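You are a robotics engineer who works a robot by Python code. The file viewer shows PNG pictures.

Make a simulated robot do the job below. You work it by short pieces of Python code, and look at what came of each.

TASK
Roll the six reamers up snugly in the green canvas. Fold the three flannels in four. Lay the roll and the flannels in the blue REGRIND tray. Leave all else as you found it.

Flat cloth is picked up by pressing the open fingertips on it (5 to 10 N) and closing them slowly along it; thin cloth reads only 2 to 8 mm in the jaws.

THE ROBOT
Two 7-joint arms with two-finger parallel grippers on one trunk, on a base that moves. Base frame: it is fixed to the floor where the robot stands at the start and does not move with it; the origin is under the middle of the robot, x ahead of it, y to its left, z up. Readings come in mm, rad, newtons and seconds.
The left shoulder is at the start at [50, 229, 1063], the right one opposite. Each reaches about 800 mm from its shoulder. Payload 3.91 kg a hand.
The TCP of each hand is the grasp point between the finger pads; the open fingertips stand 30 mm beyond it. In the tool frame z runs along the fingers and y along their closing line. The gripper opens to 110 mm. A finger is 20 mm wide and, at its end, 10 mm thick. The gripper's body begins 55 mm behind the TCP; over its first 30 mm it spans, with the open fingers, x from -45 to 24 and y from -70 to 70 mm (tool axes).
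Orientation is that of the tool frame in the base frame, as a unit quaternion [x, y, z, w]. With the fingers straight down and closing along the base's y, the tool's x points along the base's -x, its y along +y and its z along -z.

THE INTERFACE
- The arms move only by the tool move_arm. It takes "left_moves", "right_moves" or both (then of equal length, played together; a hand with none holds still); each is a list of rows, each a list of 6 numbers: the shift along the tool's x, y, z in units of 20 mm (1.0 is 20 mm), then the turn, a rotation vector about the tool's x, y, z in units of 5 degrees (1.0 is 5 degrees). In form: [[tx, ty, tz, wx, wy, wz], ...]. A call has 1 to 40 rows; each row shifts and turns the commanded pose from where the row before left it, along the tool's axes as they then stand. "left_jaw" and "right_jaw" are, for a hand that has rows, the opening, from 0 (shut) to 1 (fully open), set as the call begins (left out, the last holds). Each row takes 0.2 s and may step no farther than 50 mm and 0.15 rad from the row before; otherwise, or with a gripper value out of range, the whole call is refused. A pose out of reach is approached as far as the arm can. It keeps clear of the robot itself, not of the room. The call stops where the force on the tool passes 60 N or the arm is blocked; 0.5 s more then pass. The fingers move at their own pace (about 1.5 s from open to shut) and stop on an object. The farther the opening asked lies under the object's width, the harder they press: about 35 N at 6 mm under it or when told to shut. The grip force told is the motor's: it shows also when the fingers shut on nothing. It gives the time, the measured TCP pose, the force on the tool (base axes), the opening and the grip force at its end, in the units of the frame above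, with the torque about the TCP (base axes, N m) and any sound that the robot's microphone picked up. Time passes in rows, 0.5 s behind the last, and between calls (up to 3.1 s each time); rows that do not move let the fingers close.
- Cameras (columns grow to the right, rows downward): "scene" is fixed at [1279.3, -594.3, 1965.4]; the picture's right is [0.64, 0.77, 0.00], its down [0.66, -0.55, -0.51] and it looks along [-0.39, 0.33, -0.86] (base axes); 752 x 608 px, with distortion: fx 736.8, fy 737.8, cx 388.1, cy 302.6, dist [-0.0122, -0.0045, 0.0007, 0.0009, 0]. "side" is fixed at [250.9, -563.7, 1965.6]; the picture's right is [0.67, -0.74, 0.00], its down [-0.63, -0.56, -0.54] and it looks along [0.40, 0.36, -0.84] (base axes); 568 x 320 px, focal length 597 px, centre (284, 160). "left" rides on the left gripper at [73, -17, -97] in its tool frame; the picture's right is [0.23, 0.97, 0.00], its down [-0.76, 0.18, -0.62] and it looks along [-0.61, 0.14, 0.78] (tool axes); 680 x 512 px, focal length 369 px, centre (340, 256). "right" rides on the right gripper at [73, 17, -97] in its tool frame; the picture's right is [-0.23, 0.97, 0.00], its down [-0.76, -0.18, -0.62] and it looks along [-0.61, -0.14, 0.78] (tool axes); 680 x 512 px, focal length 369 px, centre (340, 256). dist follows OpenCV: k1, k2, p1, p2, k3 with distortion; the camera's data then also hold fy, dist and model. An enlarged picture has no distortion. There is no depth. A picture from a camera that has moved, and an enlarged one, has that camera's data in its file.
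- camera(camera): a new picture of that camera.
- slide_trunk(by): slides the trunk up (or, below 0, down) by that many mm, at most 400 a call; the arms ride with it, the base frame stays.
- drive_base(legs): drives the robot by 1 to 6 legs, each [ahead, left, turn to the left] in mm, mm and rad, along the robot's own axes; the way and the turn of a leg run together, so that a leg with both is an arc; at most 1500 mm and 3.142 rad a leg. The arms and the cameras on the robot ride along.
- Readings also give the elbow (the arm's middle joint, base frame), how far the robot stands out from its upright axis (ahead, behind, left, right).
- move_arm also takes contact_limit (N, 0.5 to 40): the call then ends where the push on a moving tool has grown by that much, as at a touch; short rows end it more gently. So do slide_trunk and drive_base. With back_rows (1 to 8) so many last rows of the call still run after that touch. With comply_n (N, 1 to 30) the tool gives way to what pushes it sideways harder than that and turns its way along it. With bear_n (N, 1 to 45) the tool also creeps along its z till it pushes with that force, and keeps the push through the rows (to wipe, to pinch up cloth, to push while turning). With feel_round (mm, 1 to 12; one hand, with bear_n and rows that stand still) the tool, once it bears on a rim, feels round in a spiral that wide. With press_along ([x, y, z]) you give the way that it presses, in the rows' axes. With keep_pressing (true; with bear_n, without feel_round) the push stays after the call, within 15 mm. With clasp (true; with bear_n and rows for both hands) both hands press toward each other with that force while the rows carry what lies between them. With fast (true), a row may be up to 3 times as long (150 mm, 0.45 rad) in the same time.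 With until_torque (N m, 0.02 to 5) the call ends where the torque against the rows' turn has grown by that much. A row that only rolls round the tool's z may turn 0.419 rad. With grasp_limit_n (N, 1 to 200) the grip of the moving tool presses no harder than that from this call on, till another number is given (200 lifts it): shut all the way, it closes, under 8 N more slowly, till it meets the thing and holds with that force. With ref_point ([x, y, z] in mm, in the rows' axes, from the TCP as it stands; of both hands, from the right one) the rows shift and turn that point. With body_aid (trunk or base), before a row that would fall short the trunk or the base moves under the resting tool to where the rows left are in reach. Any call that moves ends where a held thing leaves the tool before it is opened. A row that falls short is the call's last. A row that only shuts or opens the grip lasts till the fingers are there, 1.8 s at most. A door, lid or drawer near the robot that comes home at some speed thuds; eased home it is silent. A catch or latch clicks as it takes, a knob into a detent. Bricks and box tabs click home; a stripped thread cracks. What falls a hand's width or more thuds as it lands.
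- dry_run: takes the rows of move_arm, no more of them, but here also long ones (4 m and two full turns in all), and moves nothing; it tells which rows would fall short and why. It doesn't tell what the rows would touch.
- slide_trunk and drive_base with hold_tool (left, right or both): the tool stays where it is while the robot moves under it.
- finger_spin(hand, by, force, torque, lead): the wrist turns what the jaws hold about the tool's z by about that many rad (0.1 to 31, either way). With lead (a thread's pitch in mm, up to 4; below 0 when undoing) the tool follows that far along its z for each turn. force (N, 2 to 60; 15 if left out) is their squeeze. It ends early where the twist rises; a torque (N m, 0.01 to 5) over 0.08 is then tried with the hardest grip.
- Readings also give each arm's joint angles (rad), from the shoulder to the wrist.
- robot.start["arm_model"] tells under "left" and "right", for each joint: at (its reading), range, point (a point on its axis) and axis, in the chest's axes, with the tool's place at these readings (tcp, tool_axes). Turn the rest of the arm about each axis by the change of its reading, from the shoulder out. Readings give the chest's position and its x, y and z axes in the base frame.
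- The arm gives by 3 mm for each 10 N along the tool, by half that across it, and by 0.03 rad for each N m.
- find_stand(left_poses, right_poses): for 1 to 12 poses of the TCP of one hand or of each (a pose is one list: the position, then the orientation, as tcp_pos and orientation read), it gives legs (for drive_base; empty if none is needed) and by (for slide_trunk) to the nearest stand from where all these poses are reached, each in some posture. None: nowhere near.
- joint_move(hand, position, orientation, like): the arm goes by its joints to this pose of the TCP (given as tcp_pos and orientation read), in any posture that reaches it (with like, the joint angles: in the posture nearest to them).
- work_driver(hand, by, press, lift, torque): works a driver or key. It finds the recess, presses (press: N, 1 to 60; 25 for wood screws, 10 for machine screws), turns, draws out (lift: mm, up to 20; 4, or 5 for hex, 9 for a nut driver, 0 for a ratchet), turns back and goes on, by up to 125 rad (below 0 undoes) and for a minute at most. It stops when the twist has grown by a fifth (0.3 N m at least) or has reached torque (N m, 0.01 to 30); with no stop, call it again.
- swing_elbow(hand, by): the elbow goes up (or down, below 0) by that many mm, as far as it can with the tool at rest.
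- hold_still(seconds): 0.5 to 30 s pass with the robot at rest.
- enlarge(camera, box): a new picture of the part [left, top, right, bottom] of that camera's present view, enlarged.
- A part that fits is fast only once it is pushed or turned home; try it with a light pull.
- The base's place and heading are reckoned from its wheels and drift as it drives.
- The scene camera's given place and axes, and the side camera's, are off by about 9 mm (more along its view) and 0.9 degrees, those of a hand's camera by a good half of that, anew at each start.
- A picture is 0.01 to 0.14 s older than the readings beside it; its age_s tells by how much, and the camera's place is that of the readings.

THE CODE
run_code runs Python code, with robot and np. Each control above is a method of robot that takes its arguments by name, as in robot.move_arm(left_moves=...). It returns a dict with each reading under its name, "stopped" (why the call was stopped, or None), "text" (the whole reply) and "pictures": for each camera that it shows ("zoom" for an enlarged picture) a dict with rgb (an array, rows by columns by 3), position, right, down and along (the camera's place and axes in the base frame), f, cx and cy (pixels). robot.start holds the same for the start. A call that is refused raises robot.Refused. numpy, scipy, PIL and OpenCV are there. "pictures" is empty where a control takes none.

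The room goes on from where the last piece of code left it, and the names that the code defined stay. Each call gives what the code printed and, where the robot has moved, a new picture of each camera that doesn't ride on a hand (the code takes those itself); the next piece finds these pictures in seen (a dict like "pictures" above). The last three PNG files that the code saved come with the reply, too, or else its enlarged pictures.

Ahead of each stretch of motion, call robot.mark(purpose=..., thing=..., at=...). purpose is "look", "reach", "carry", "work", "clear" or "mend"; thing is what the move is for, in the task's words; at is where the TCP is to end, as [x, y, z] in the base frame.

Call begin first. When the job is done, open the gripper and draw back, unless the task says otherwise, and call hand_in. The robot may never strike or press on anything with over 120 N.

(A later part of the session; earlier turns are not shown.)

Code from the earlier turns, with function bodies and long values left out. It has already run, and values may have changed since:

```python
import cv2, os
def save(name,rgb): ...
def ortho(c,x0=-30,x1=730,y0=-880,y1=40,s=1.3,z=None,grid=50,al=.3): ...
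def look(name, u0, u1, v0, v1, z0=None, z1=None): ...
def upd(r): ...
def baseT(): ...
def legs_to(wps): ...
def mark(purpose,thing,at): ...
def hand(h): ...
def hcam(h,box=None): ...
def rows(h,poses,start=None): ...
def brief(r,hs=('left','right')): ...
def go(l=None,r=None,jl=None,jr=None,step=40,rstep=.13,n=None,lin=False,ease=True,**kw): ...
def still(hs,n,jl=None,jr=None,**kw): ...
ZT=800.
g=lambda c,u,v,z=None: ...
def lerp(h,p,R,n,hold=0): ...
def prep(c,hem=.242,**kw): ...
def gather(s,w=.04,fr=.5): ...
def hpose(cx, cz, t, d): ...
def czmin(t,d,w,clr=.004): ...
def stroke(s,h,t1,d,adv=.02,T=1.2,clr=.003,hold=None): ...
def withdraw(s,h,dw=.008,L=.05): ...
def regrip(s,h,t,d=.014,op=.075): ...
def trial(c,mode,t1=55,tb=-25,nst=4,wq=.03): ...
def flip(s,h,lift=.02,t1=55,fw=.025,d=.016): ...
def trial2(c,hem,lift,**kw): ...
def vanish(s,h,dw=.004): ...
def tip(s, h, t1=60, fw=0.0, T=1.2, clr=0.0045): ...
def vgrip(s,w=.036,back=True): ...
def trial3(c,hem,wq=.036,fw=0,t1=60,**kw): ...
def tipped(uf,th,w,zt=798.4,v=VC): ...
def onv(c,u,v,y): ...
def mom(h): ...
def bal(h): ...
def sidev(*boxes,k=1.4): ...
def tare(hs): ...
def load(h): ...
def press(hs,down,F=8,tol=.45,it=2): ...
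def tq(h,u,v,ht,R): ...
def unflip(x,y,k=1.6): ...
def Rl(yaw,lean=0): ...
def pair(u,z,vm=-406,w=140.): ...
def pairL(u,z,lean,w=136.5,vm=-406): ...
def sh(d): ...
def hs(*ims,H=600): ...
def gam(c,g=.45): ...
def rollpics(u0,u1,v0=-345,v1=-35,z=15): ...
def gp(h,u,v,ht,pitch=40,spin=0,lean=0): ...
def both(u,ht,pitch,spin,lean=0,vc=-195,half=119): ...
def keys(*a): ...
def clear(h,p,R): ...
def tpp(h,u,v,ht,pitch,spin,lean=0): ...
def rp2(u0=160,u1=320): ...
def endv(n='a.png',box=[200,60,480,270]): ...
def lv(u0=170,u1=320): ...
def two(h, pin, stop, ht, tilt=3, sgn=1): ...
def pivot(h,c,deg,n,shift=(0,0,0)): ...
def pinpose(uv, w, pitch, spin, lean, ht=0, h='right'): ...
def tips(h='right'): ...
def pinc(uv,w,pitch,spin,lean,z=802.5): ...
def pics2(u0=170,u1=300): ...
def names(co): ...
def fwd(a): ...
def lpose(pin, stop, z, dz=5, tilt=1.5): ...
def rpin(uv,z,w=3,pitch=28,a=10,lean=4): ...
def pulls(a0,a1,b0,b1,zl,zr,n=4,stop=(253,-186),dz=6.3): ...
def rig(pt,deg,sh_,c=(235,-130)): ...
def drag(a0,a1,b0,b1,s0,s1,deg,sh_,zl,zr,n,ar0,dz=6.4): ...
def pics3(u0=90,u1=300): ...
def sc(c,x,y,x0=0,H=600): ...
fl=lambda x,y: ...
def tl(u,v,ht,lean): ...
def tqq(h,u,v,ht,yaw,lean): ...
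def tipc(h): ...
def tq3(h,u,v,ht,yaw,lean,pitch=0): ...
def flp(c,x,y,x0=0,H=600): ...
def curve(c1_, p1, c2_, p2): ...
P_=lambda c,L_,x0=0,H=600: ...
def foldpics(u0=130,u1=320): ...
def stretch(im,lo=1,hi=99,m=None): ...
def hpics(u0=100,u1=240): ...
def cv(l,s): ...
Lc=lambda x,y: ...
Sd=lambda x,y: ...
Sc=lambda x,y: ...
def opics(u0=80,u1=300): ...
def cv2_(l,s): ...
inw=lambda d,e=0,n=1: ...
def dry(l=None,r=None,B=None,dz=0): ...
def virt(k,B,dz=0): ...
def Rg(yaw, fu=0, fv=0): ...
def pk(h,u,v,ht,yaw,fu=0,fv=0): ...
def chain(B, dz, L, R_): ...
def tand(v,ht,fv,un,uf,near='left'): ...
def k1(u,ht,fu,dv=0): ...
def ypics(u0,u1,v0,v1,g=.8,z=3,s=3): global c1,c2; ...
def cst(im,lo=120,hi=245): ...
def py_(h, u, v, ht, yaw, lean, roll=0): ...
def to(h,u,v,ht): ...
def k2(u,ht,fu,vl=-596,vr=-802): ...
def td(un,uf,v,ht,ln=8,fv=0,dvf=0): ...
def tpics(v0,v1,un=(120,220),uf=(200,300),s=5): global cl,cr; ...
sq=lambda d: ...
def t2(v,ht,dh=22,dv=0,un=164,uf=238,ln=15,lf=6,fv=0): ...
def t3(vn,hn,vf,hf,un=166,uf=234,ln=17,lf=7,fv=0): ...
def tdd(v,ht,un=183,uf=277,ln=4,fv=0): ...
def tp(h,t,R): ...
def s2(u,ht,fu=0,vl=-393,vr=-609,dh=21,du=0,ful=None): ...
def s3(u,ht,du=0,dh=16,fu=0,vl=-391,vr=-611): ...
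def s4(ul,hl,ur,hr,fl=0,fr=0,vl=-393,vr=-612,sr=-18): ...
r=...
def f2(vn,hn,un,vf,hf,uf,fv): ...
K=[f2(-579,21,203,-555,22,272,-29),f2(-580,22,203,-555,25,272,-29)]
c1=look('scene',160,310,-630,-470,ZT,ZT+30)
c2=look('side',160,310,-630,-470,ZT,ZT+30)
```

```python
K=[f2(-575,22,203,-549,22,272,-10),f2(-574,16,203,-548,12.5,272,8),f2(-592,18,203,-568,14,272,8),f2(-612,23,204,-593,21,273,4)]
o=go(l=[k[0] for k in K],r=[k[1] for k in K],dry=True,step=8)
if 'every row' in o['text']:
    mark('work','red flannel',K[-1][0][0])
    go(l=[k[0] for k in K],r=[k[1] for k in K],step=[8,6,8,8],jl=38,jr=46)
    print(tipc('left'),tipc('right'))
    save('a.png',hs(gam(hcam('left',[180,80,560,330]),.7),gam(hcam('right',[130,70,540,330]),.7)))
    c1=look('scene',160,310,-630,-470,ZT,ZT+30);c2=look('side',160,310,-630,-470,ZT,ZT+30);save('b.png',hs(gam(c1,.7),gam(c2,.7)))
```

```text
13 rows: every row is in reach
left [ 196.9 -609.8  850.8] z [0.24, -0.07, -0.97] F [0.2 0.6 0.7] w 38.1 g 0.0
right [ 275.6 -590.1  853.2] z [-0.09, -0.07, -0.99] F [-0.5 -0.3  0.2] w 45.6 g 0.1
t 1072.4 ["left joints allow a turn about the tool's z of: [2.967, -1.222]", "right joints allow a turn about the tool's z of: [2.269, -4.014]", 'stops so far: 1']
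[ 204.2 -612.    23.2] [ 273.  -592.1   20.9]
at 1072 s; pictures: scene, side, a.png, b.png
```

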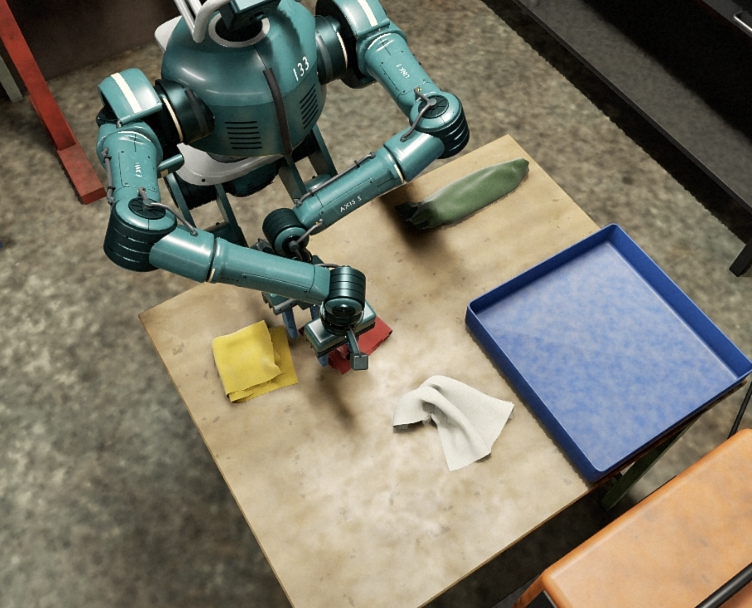

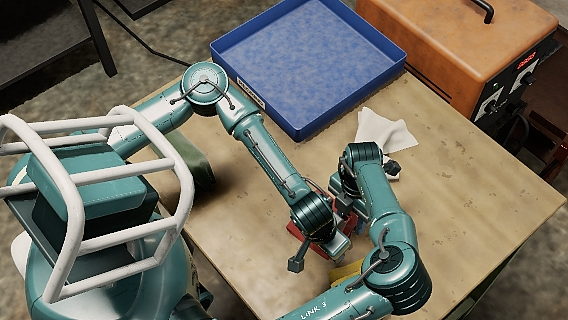

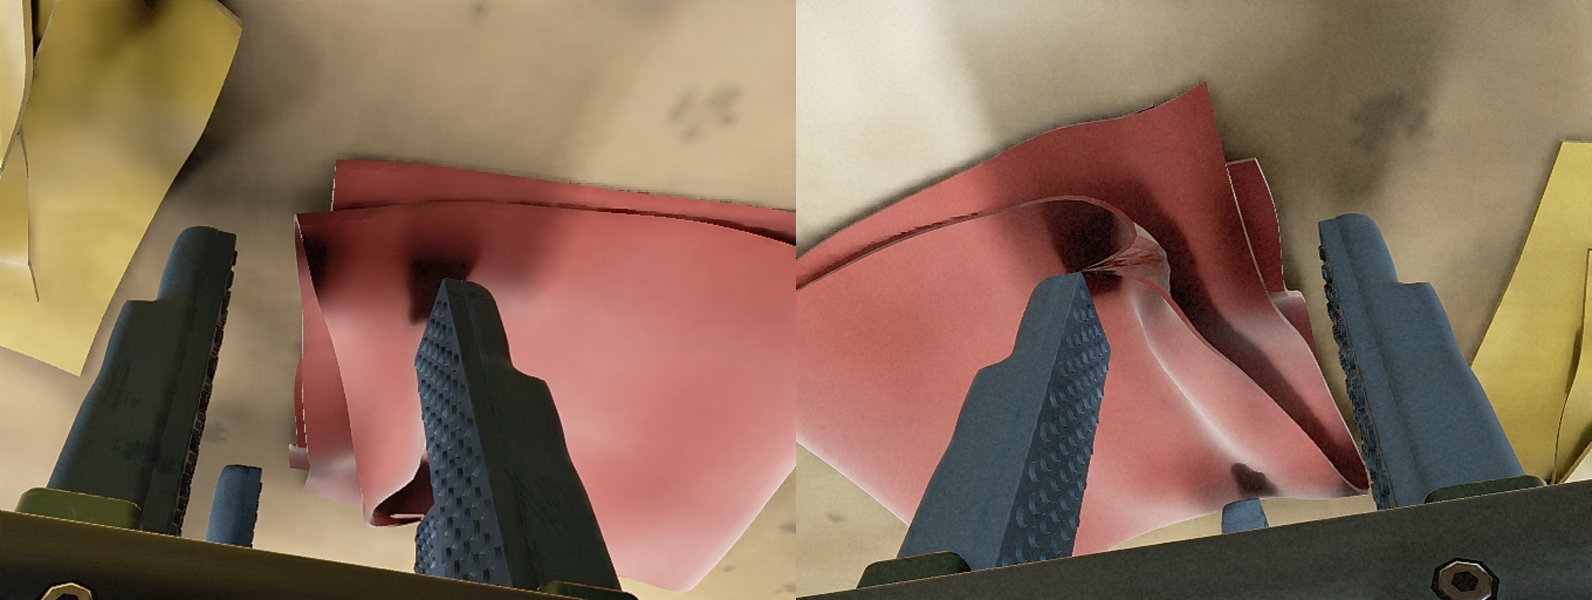

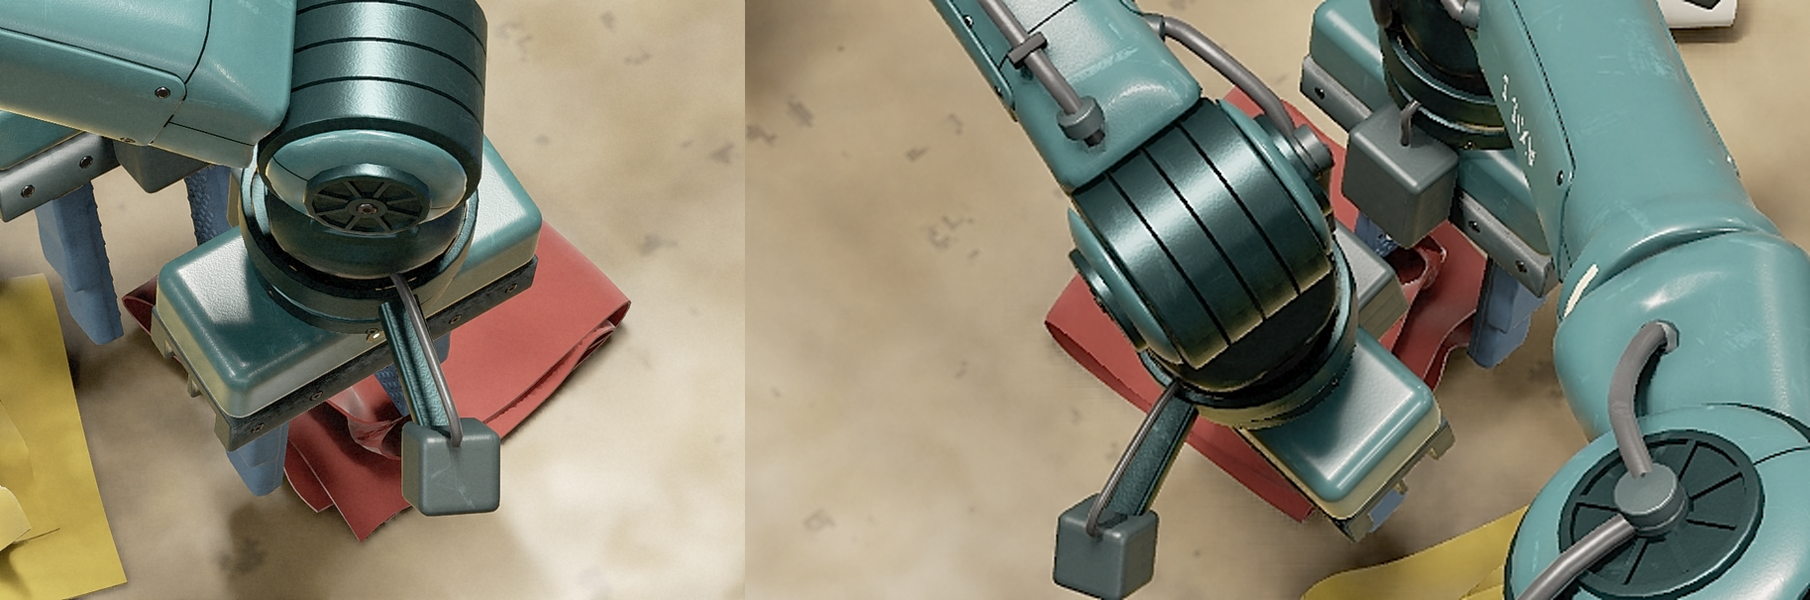

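```python
K=[f2(-618,32,204,-610,21,274,3),f2(-622,42,204,-628,22,275,0),f2(-620,60,204,-636,55,277,0)]
o=go(l=[k[0] for k in K],r=[k[1] for k in K],dry=True,step=9)
if 'every row' in o['text']:
    mark('work','red flannel',K[-1][1][0])
    go(l=[k[0] for k in K],r=[k[1] for k in K],step=[8,8,16])
    print(tipc('left'),tipc('right'))
    save('a.png',hs(gam(hcam('left'),.7),gam(hcam('right'),.7)))
    c1=look('scene',160,310,-630,-470,ZT,ZT+30);c2=look('side',160,310,-630,-470,ZT,ZT+30);save('b.png',hs(gam(c1,.7),gam(c2,.7)))
```

```text
10 rows: every row is in reach
left [ 197.  -619.9  887.9] z [0.24, -0.0, -0.97] F [0.3 0.3 0.4] w 38.1 g 0.1
right [ 279.7 -636.1  886.9] z [-0.09, -0.0, -1.0] F [-0.5 -0.3  0.1] w 45.6 g 0.0
t 1074.5 ["left joints allow a turn about the tool's z of: [3.316, -1.222]", "right joints allow a turn about the tool's z of: [2.269, -3.84]", 'stops so far: 1']
[ 204.3 -620.    60.2] [ 277.1 -636.2   54.5]
at 1074 s; pictures: scene, side, a.png, b.png
```

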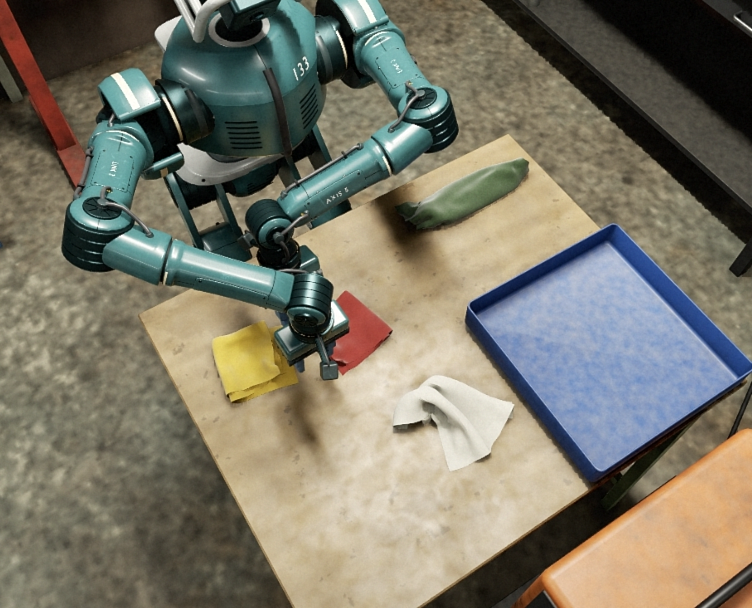

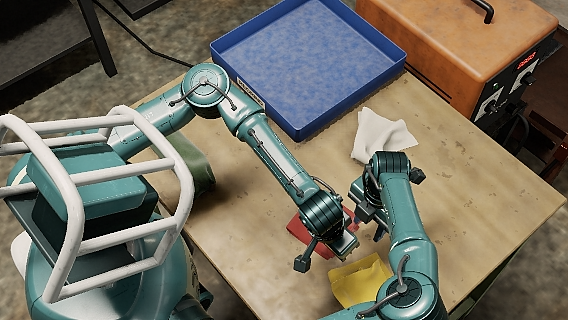

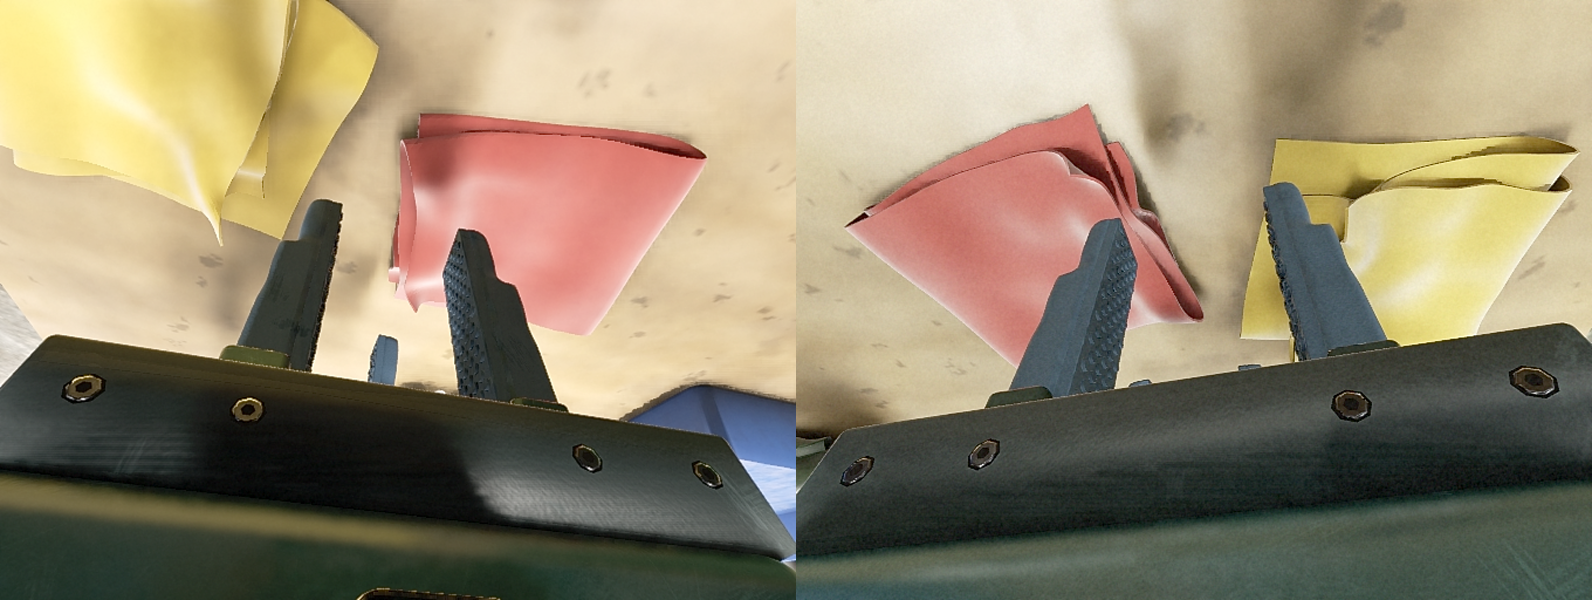

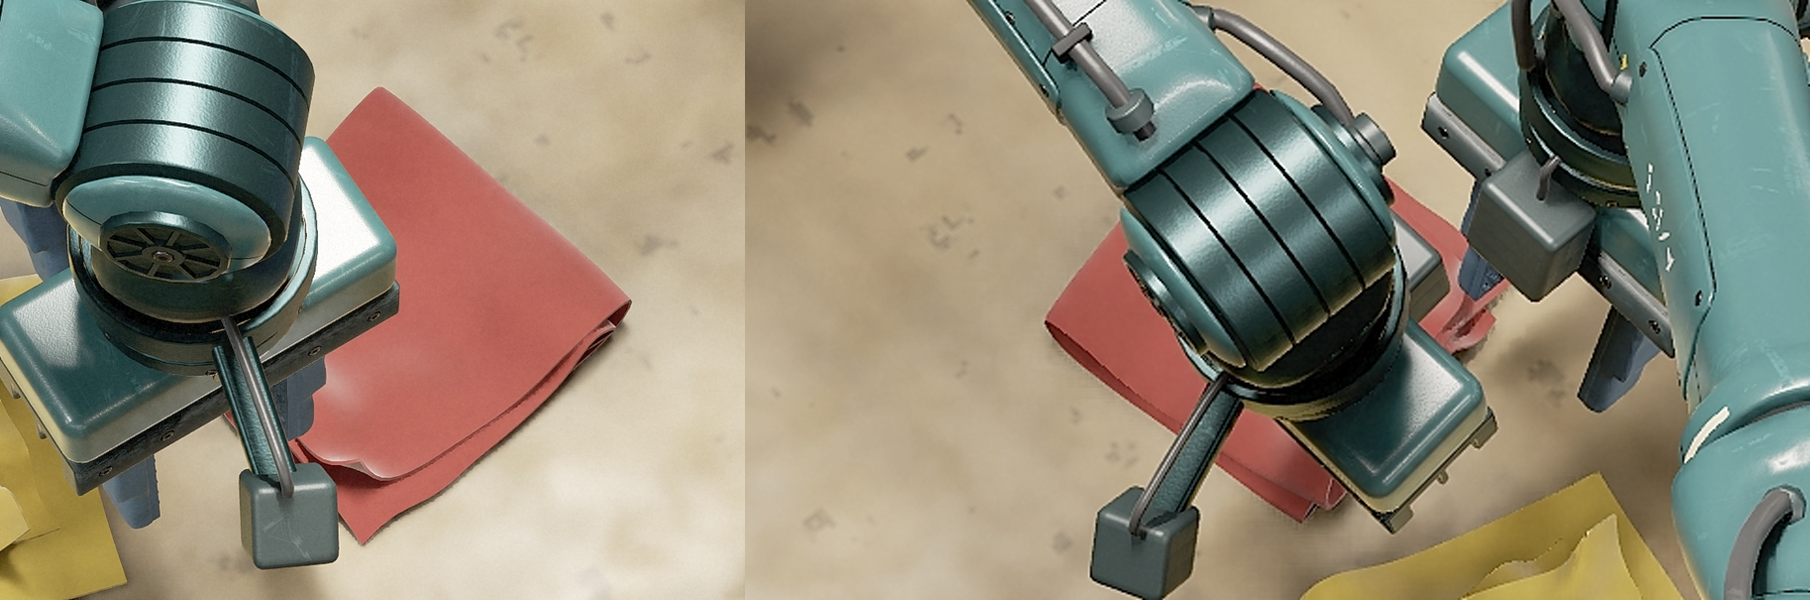

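```python
for B in [(-205,-330,0),(-205,-290,0),(-205,-250,0)]:
    print(B)
    K=[(pk('left',192,v,ht,0,-14,fv),pk('right',266,v,ht,-180,5,fv)) for v,ht,fv in[(-330,60,0),(-220,0,3),(-320,100,-10),(-420,15,-25),(-460,25,5)]]
    dry(l=[k[0] for k in K],r=[k[1] for k in K],B=B)
    dry(l=[pk('left',150,-200,100,-60),pk('left',100,-58,0,-90),pk('left',250,-58,130,-90),pk('left',500,-70,100,-90,-35),pk('left',390,-70,20,-90,-5)],r=[pk('right',250,-400,100,-130),pk('right',100,-300,0,-90),pk('right',250,-300,130,-90),pk('right',500,-312,100,-90,-35),pk('right',390,-312,20,-90,-5)],B=B)
    dry(r=[pk('right',215,-785,0,-180),pk('right',400,-300,150,-180),pk('right',400,-100,20,-180,-25)],B=B)
```

```text
(-205, -330, 0)
5 rows: every row is in reach
5 rows: every row is in reach
3 rows: right hand would fall short: row 2, 3 (row 2: the arm would meet the other arm; short by 49.0 mm and 0.0 rad; no clear posture reaches the last pose from here; it does with the base 71.0 mm ahead and 71.0 to the left and the trunk moved by -150.0; with body_aid the robot looks for a place from which the rows are in reach)
(-205, -290, 0)
5 rows: left hand would fall short: row 4 (row 4: joint 2 at its end (1 is at the shoulder); short by 7.0 mm and 0.017 rad; another posture of the arm reaches the last pose; with body_aid the robot looks for a place from which the rows are in reach)
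5 rows: every row is in reach
3 rows: right hand would fall short: row 2, 3 (row 2: the arm would meet the other arm; short by 23.0 mm and 0.0 rad; no clear posture reaches the last pose from here; it does with the base 71.0 mm ahead and 71.0 to the left and the trunk moved by -150.0; with body_aid the robot looks for a place from which the rows are in reach)
(-205, -250, 0)
5 rows: left hand would fall short: row 4, 5 (row 4: joint 2 at its end (1 is at the shoulder); short by 43.0 mm and 0.087 rad; another posture of the arm reaches the last pose; with body_aid the robot looks for a place from which the rows are in reach)
5 rows: every row is in reach
3 rows: right hand would fall short: row 3 (row 3: the arm would meet the other arm; short by 179.0 mm and 0.332 rad; no clear posture reaches the last pose from here; it does with the base 100.0 mm ahead and 0.0 to the left; with body_aid the robot looks for a place from which the rows are in reach)
at 1074 s; pictures: scene, side
```

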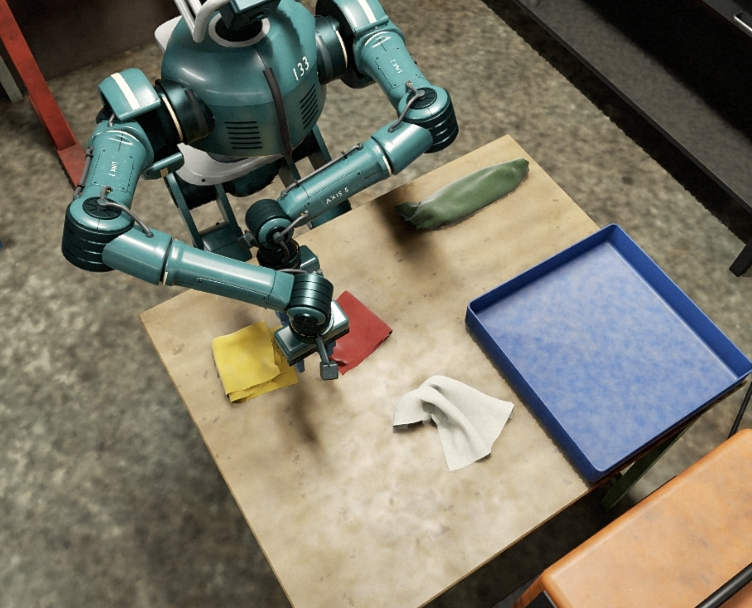

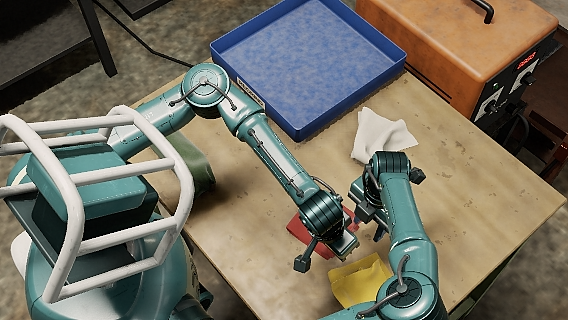

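```python
L=legs_to([(-202,-318,0)]);print(L)
mark('reach','white flannel',hand('right')[0]+[8,176,0])
r=upd(robot.drive_base(legs=L));brief(r,['left','right']);print(baseT())
cl=hcam('left');cr=hcam('right');c1=look('scene',120,480,-720,-330,ZT,ZT+10)
save('a.png',np.hstack([gam({'rgb':ortho(c,120,480,-720,-330,1.65,ZT+z,20,.1)},1.3) for c,z in((cl,-1),(cr,3),(c1,0))]))
w1=look('scene',380,570,-590,-365,ZT,ZT+40);w2=look('side',380,570,-590,-365,ZT,ZT+40)
save('b.png',hs(gam(w1,1.8),gam(w2,1.8)))
save('c.png',np.hstack([gam({'rgb':ortho(c,370,580,-600,-360,3.8,ZT+2,10,.1)},1.8) for c in(w1,w2)]))
```

```text
[[8.753305814895786, 176.24861824236064, -0.008266367426388303]]
left [ 204.9 -449.9  887.8] z [0.24, -0.01, -0.97] F [0.2 0.3 0.6] w 38.1 g 0.1
right [ 287.7 -466.2  886.8] z [-0.09, 0.0, -1.0] F [-0.3 -0.5  0.2] w 45.6 g 0.0
t 1076.7 ['stops so far: 1']
[-201. -324.    0.]
at 1077 s; pictures: scene, side, a.png, b.png, c.png
```

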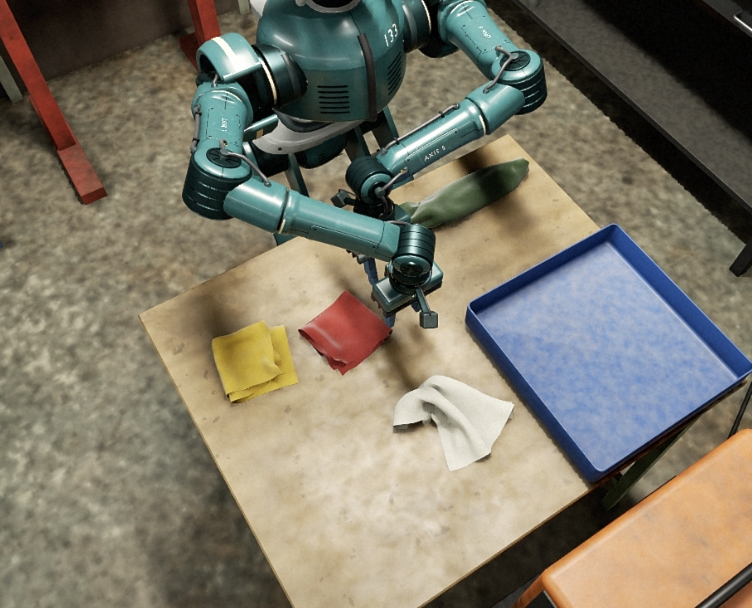

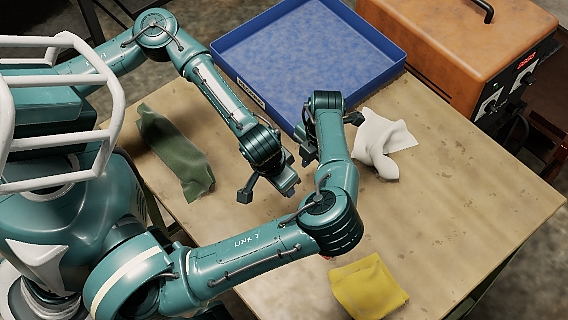

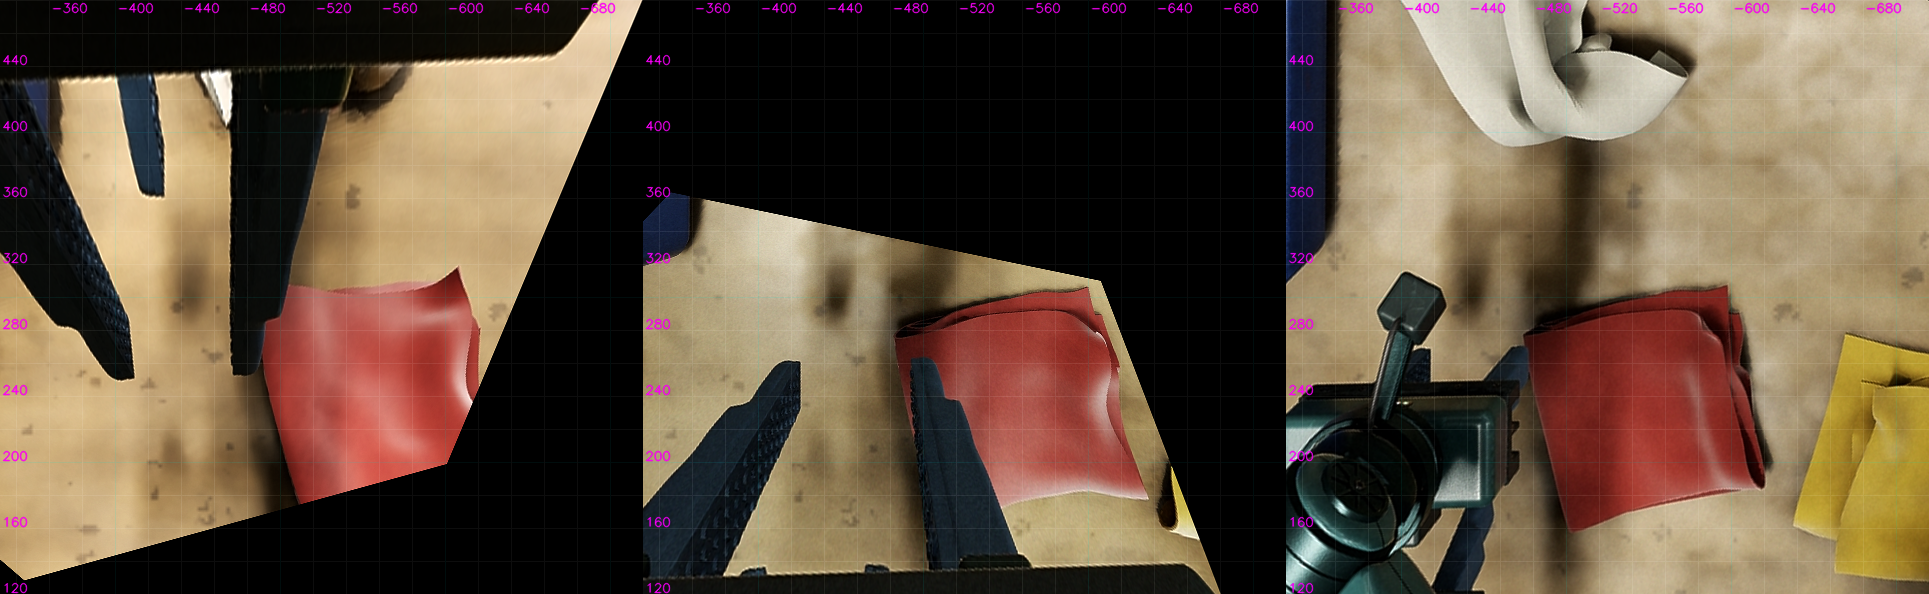

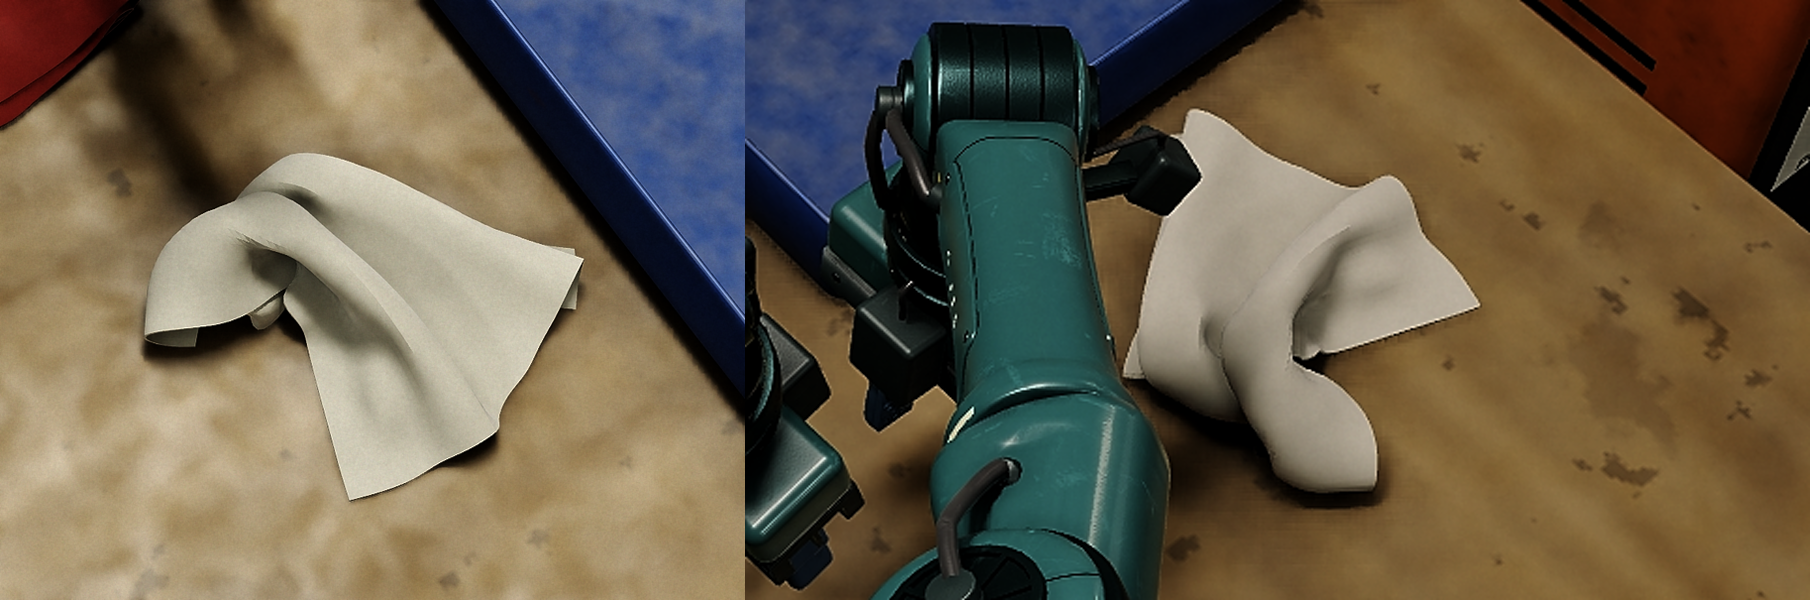

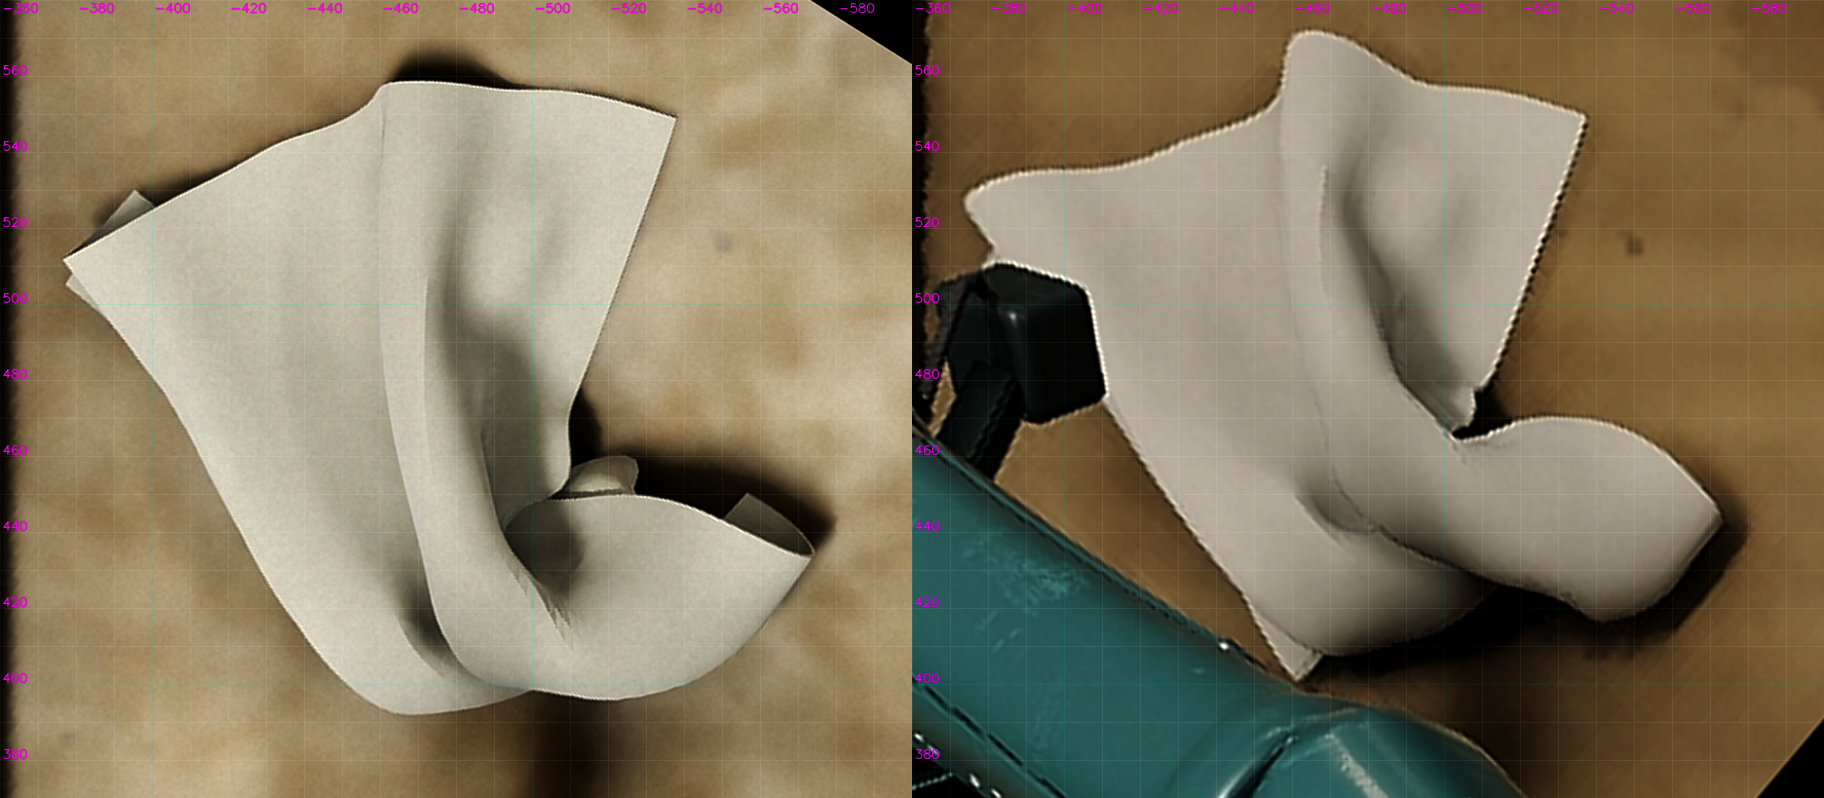

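```python
Kr=[pk('right',390,-485,95,-184,-6,0),py_('right',500,-500,75,-190,22),py_('right',541,-508,24,-192,28)]
Kl=[pk('left',212,-400,85,-25,-12,20),pk('left',220,-300,135,-65,-5,40),pk('left',225,-235,165,-90,0,58)]
o=go(l=Kl,r=Kr,dry=True)
dry(r=[py_('right',549,-508,0,-192,28)])
if 'every row' in o['text']:
    mark('reach','white flannel: free corner',Kr[-1][0])
    go(l=Kl,r=Kr,jl=30,jr=37,step=[40,40,25])
    print(tipc('right'))
    cr=hcam('right');a=ortho(cr,490,590,-570,-440,6,ZT+4,10,.12)
    p,R=hand('right')
    for s in(-1,1):
        for x in(-9,9):
            for d in(18.5,28.5):
                t=p+R@[x,s*d,30];cv2.drawMarker(a,(int((-440-t[1])*6),int((590-t[0])*6)),(255,0,0),0,8,1)
    save('a.png',hs(gam(cr,1.6),gam({'rgb':a},1.6)))
```

```text
16 rows: every row is in reach
1 rows: every row is in reach
left [ 225.4 -208.7  987.1] z [0.0, -0.85, -0.53] F [ 0.2 -0.1  0.7] w 30.0 g 0.1
right [ 527.2 -504.3  857.6] z [0.46, -0.1, -0.88] F [-0.1 -0.2  0.4] w 36.6 g 0.1
t 1080.2 ["left joints allow a turn about the tool's z of: [2.269, -4.363]", "right joints allow a turn about the tool's z of: [2.269, -3.665]", 'stops so far: 1']
[ 540.8 -507.2   28.6]
at 1080 s; pictures: scene, side, a.png
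```

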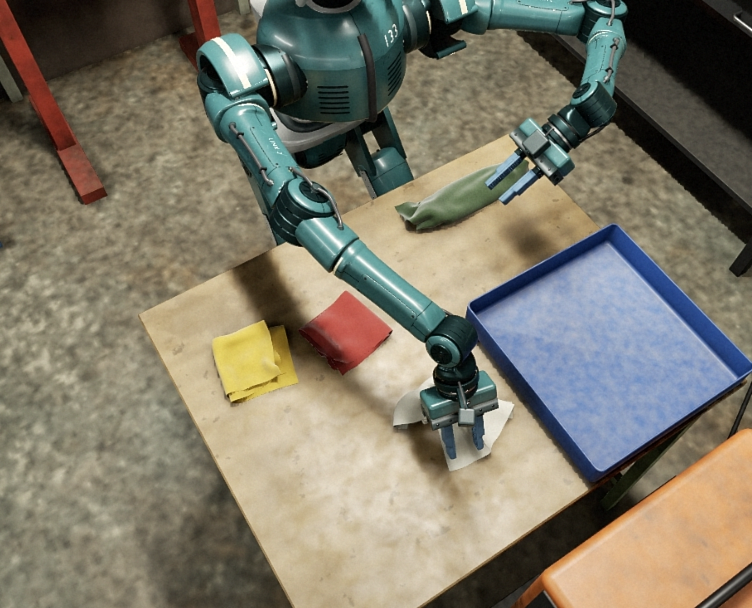

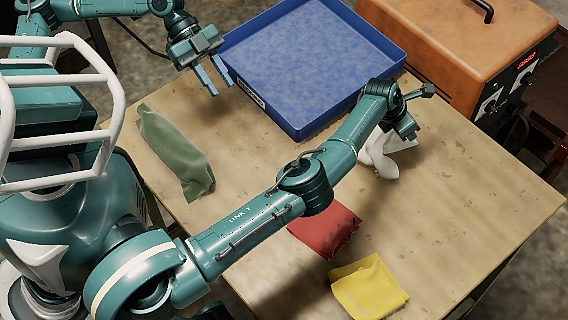

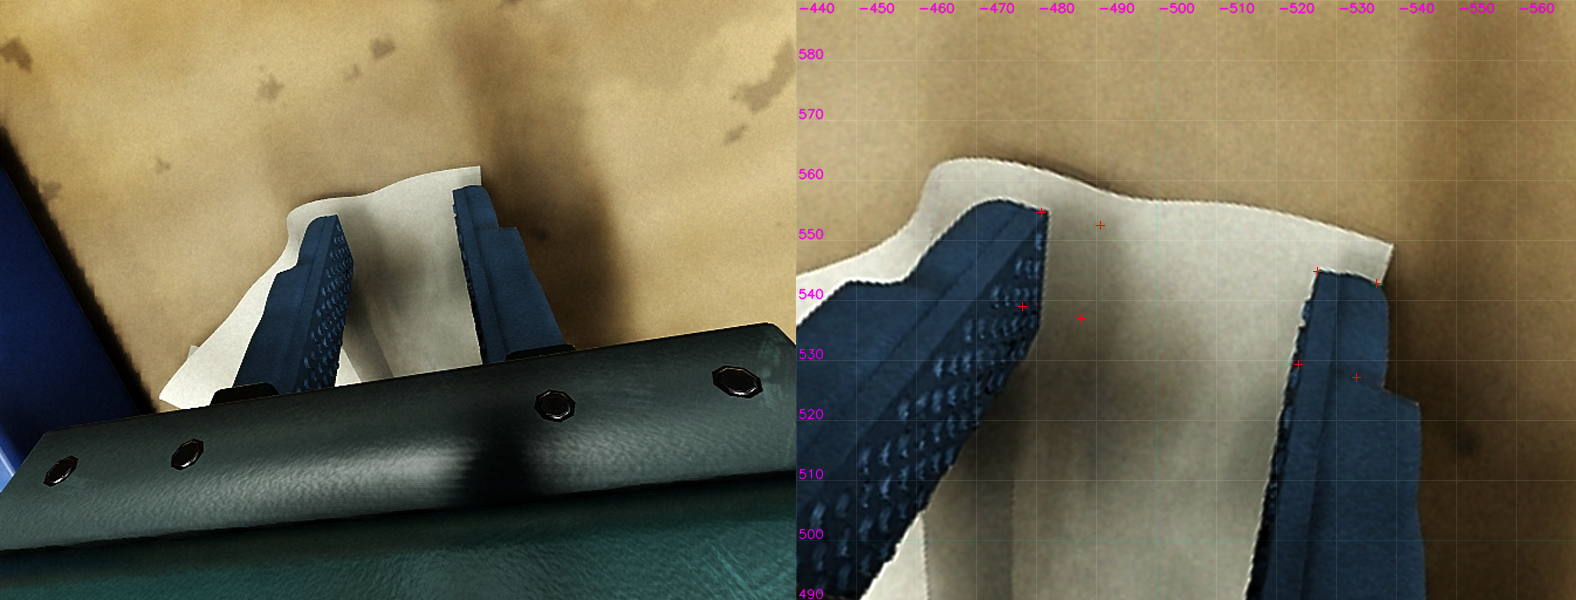

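```python
Kr=[py_('right',545,-510,5,-192,28)]
go(r=Kr,n=3)
press(['right'],5,F=7,it=1)
print(tipc('right'))
save('a.png',gam(hcam('right',[200,90,500,300]),1.4))
```

```text
right [ 530.7 -507.4  838.2] z [0.47, -0.1, -0.88] F [-0.3 -0.   0.6] w 36.6 g 0.2
t 1081.2 ["right joints allow a turn about the tool's z of: [2.269, -3.665]", 'stops so far: 1']
right [ 535.5 -508.2  835.4] z [0.47, -0.1, -0.88] F [-0.6 -1.2  6.5] w 36.6 g 0.1
t 1082.4 ["right joints allow a turn about the tool's z of: [2.443, -3.491]", 'stops so far: 1']
right balance 0.1 N 5.2 corr 0
[ 549.6 -511.1    6.6]
at 1082 s; pictures: scene, side, a.png
```

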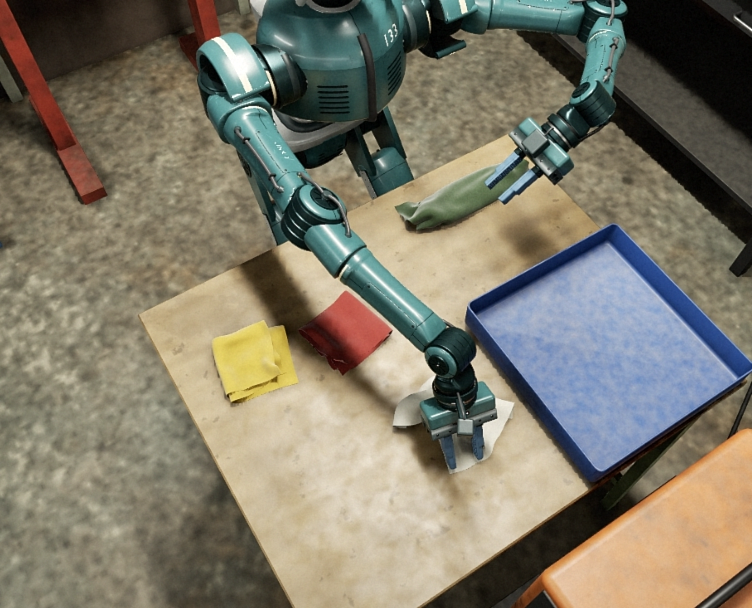

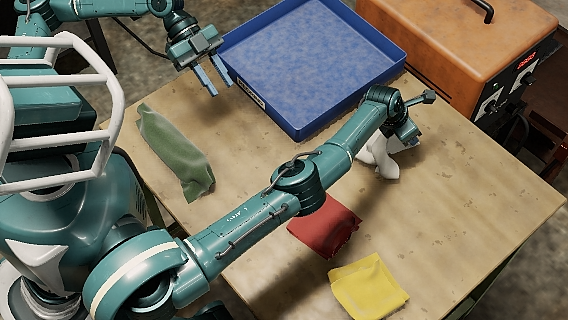

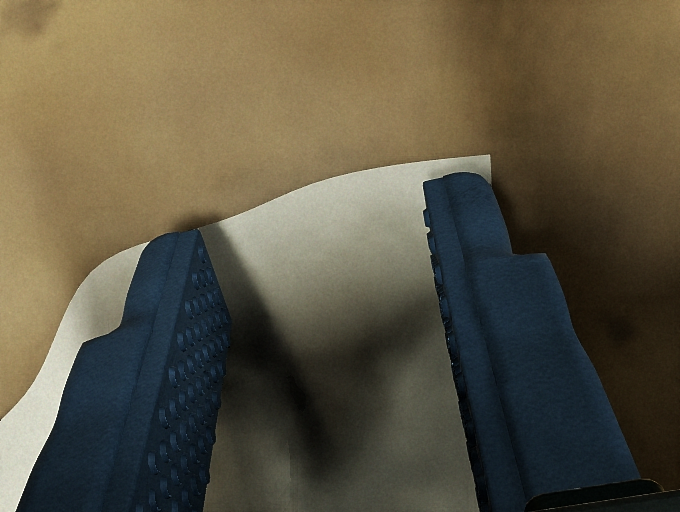

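```python
r=upd(robot.move_arm(right_moves=[[0]*6]*6,right_jaw=0,bear_n=6.5));brief(r,['right']);print(tipc('right'))
save('a.png',gam(hcam('right',[200,90,500,300]),1.4))
```

```text
right [ 535.6 -508.1  835.5] z [0.47, -0.1, -0.88] F [-0.6 -0.6  7.7] w 2.4 g 35.6
t 1084.8 ["right joints allow a turn about the tool's z of: [2.443, -3.491]", 'stops so far: 1']
[ 549.6 -511.2    6.6]
at 1085 s; pictures: scene, side, a.png
```

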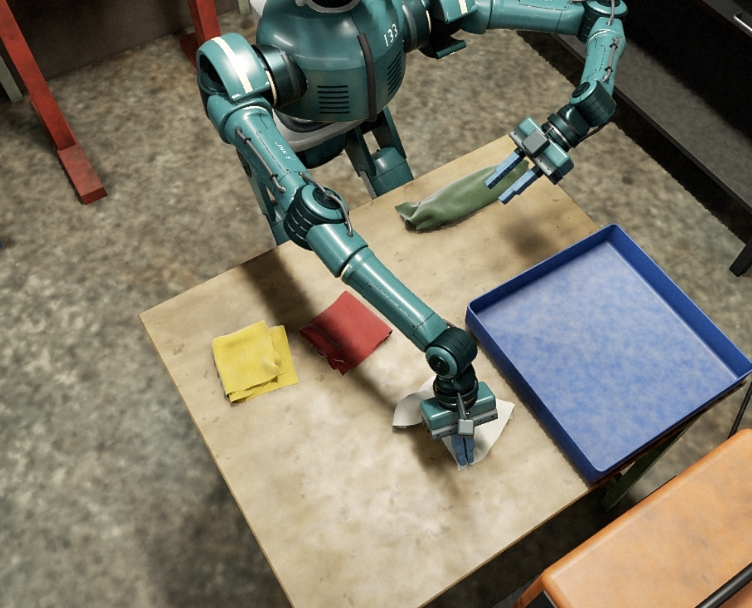

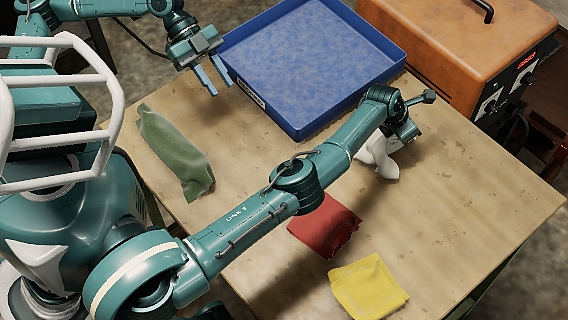

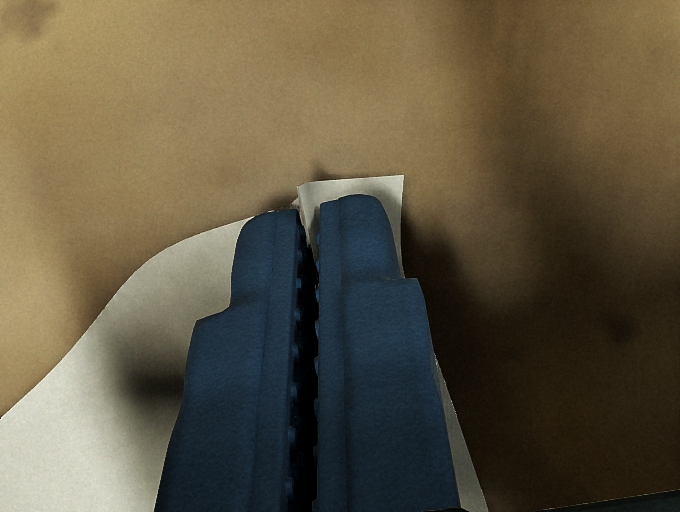

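```python
Kr=[py_('right',545,-510,50,-192,29),py_('right',505,-500,185,-202,30),pk('right',430,-475,325,-225,-26),pk('right',330,-435,392,-248,-14),pk('right',240,-400,385,-262,-3)]
o=go(r=Kr,dry=True)
if 'every row' in o['text']:
    mark('carry','white flannel',Kr[-1][0])
    go(r=Kr,step=[16,32,36,30,20],post=3)
    c1=look('scene',170,320,-480,-320,ZT+20,ZT+390);c2=look('side',170,320,-480,-320,ZT+20,ZT+390);cl=hcam('left')
    save('a.png',hs(gam(cl,1.2),gam(hcam('right'),1.4)));save('b.png',hs(gam(c1,1.1),gam(c2,1.1)))
```

```text
17 rows: every row is in reach
right [ 238.5 -403.1 1214.8] z [0.05, 0.0, -1.0] F [-0.2 -0.4  0.2] w 2.4 g 34.8
t 1090.3 ["right joints allow a turn about the tool's z of: [1.047, -5.411]", 'stops so far: 1']
at 1092 s; pictures: scene, side, a.png, b.png
```

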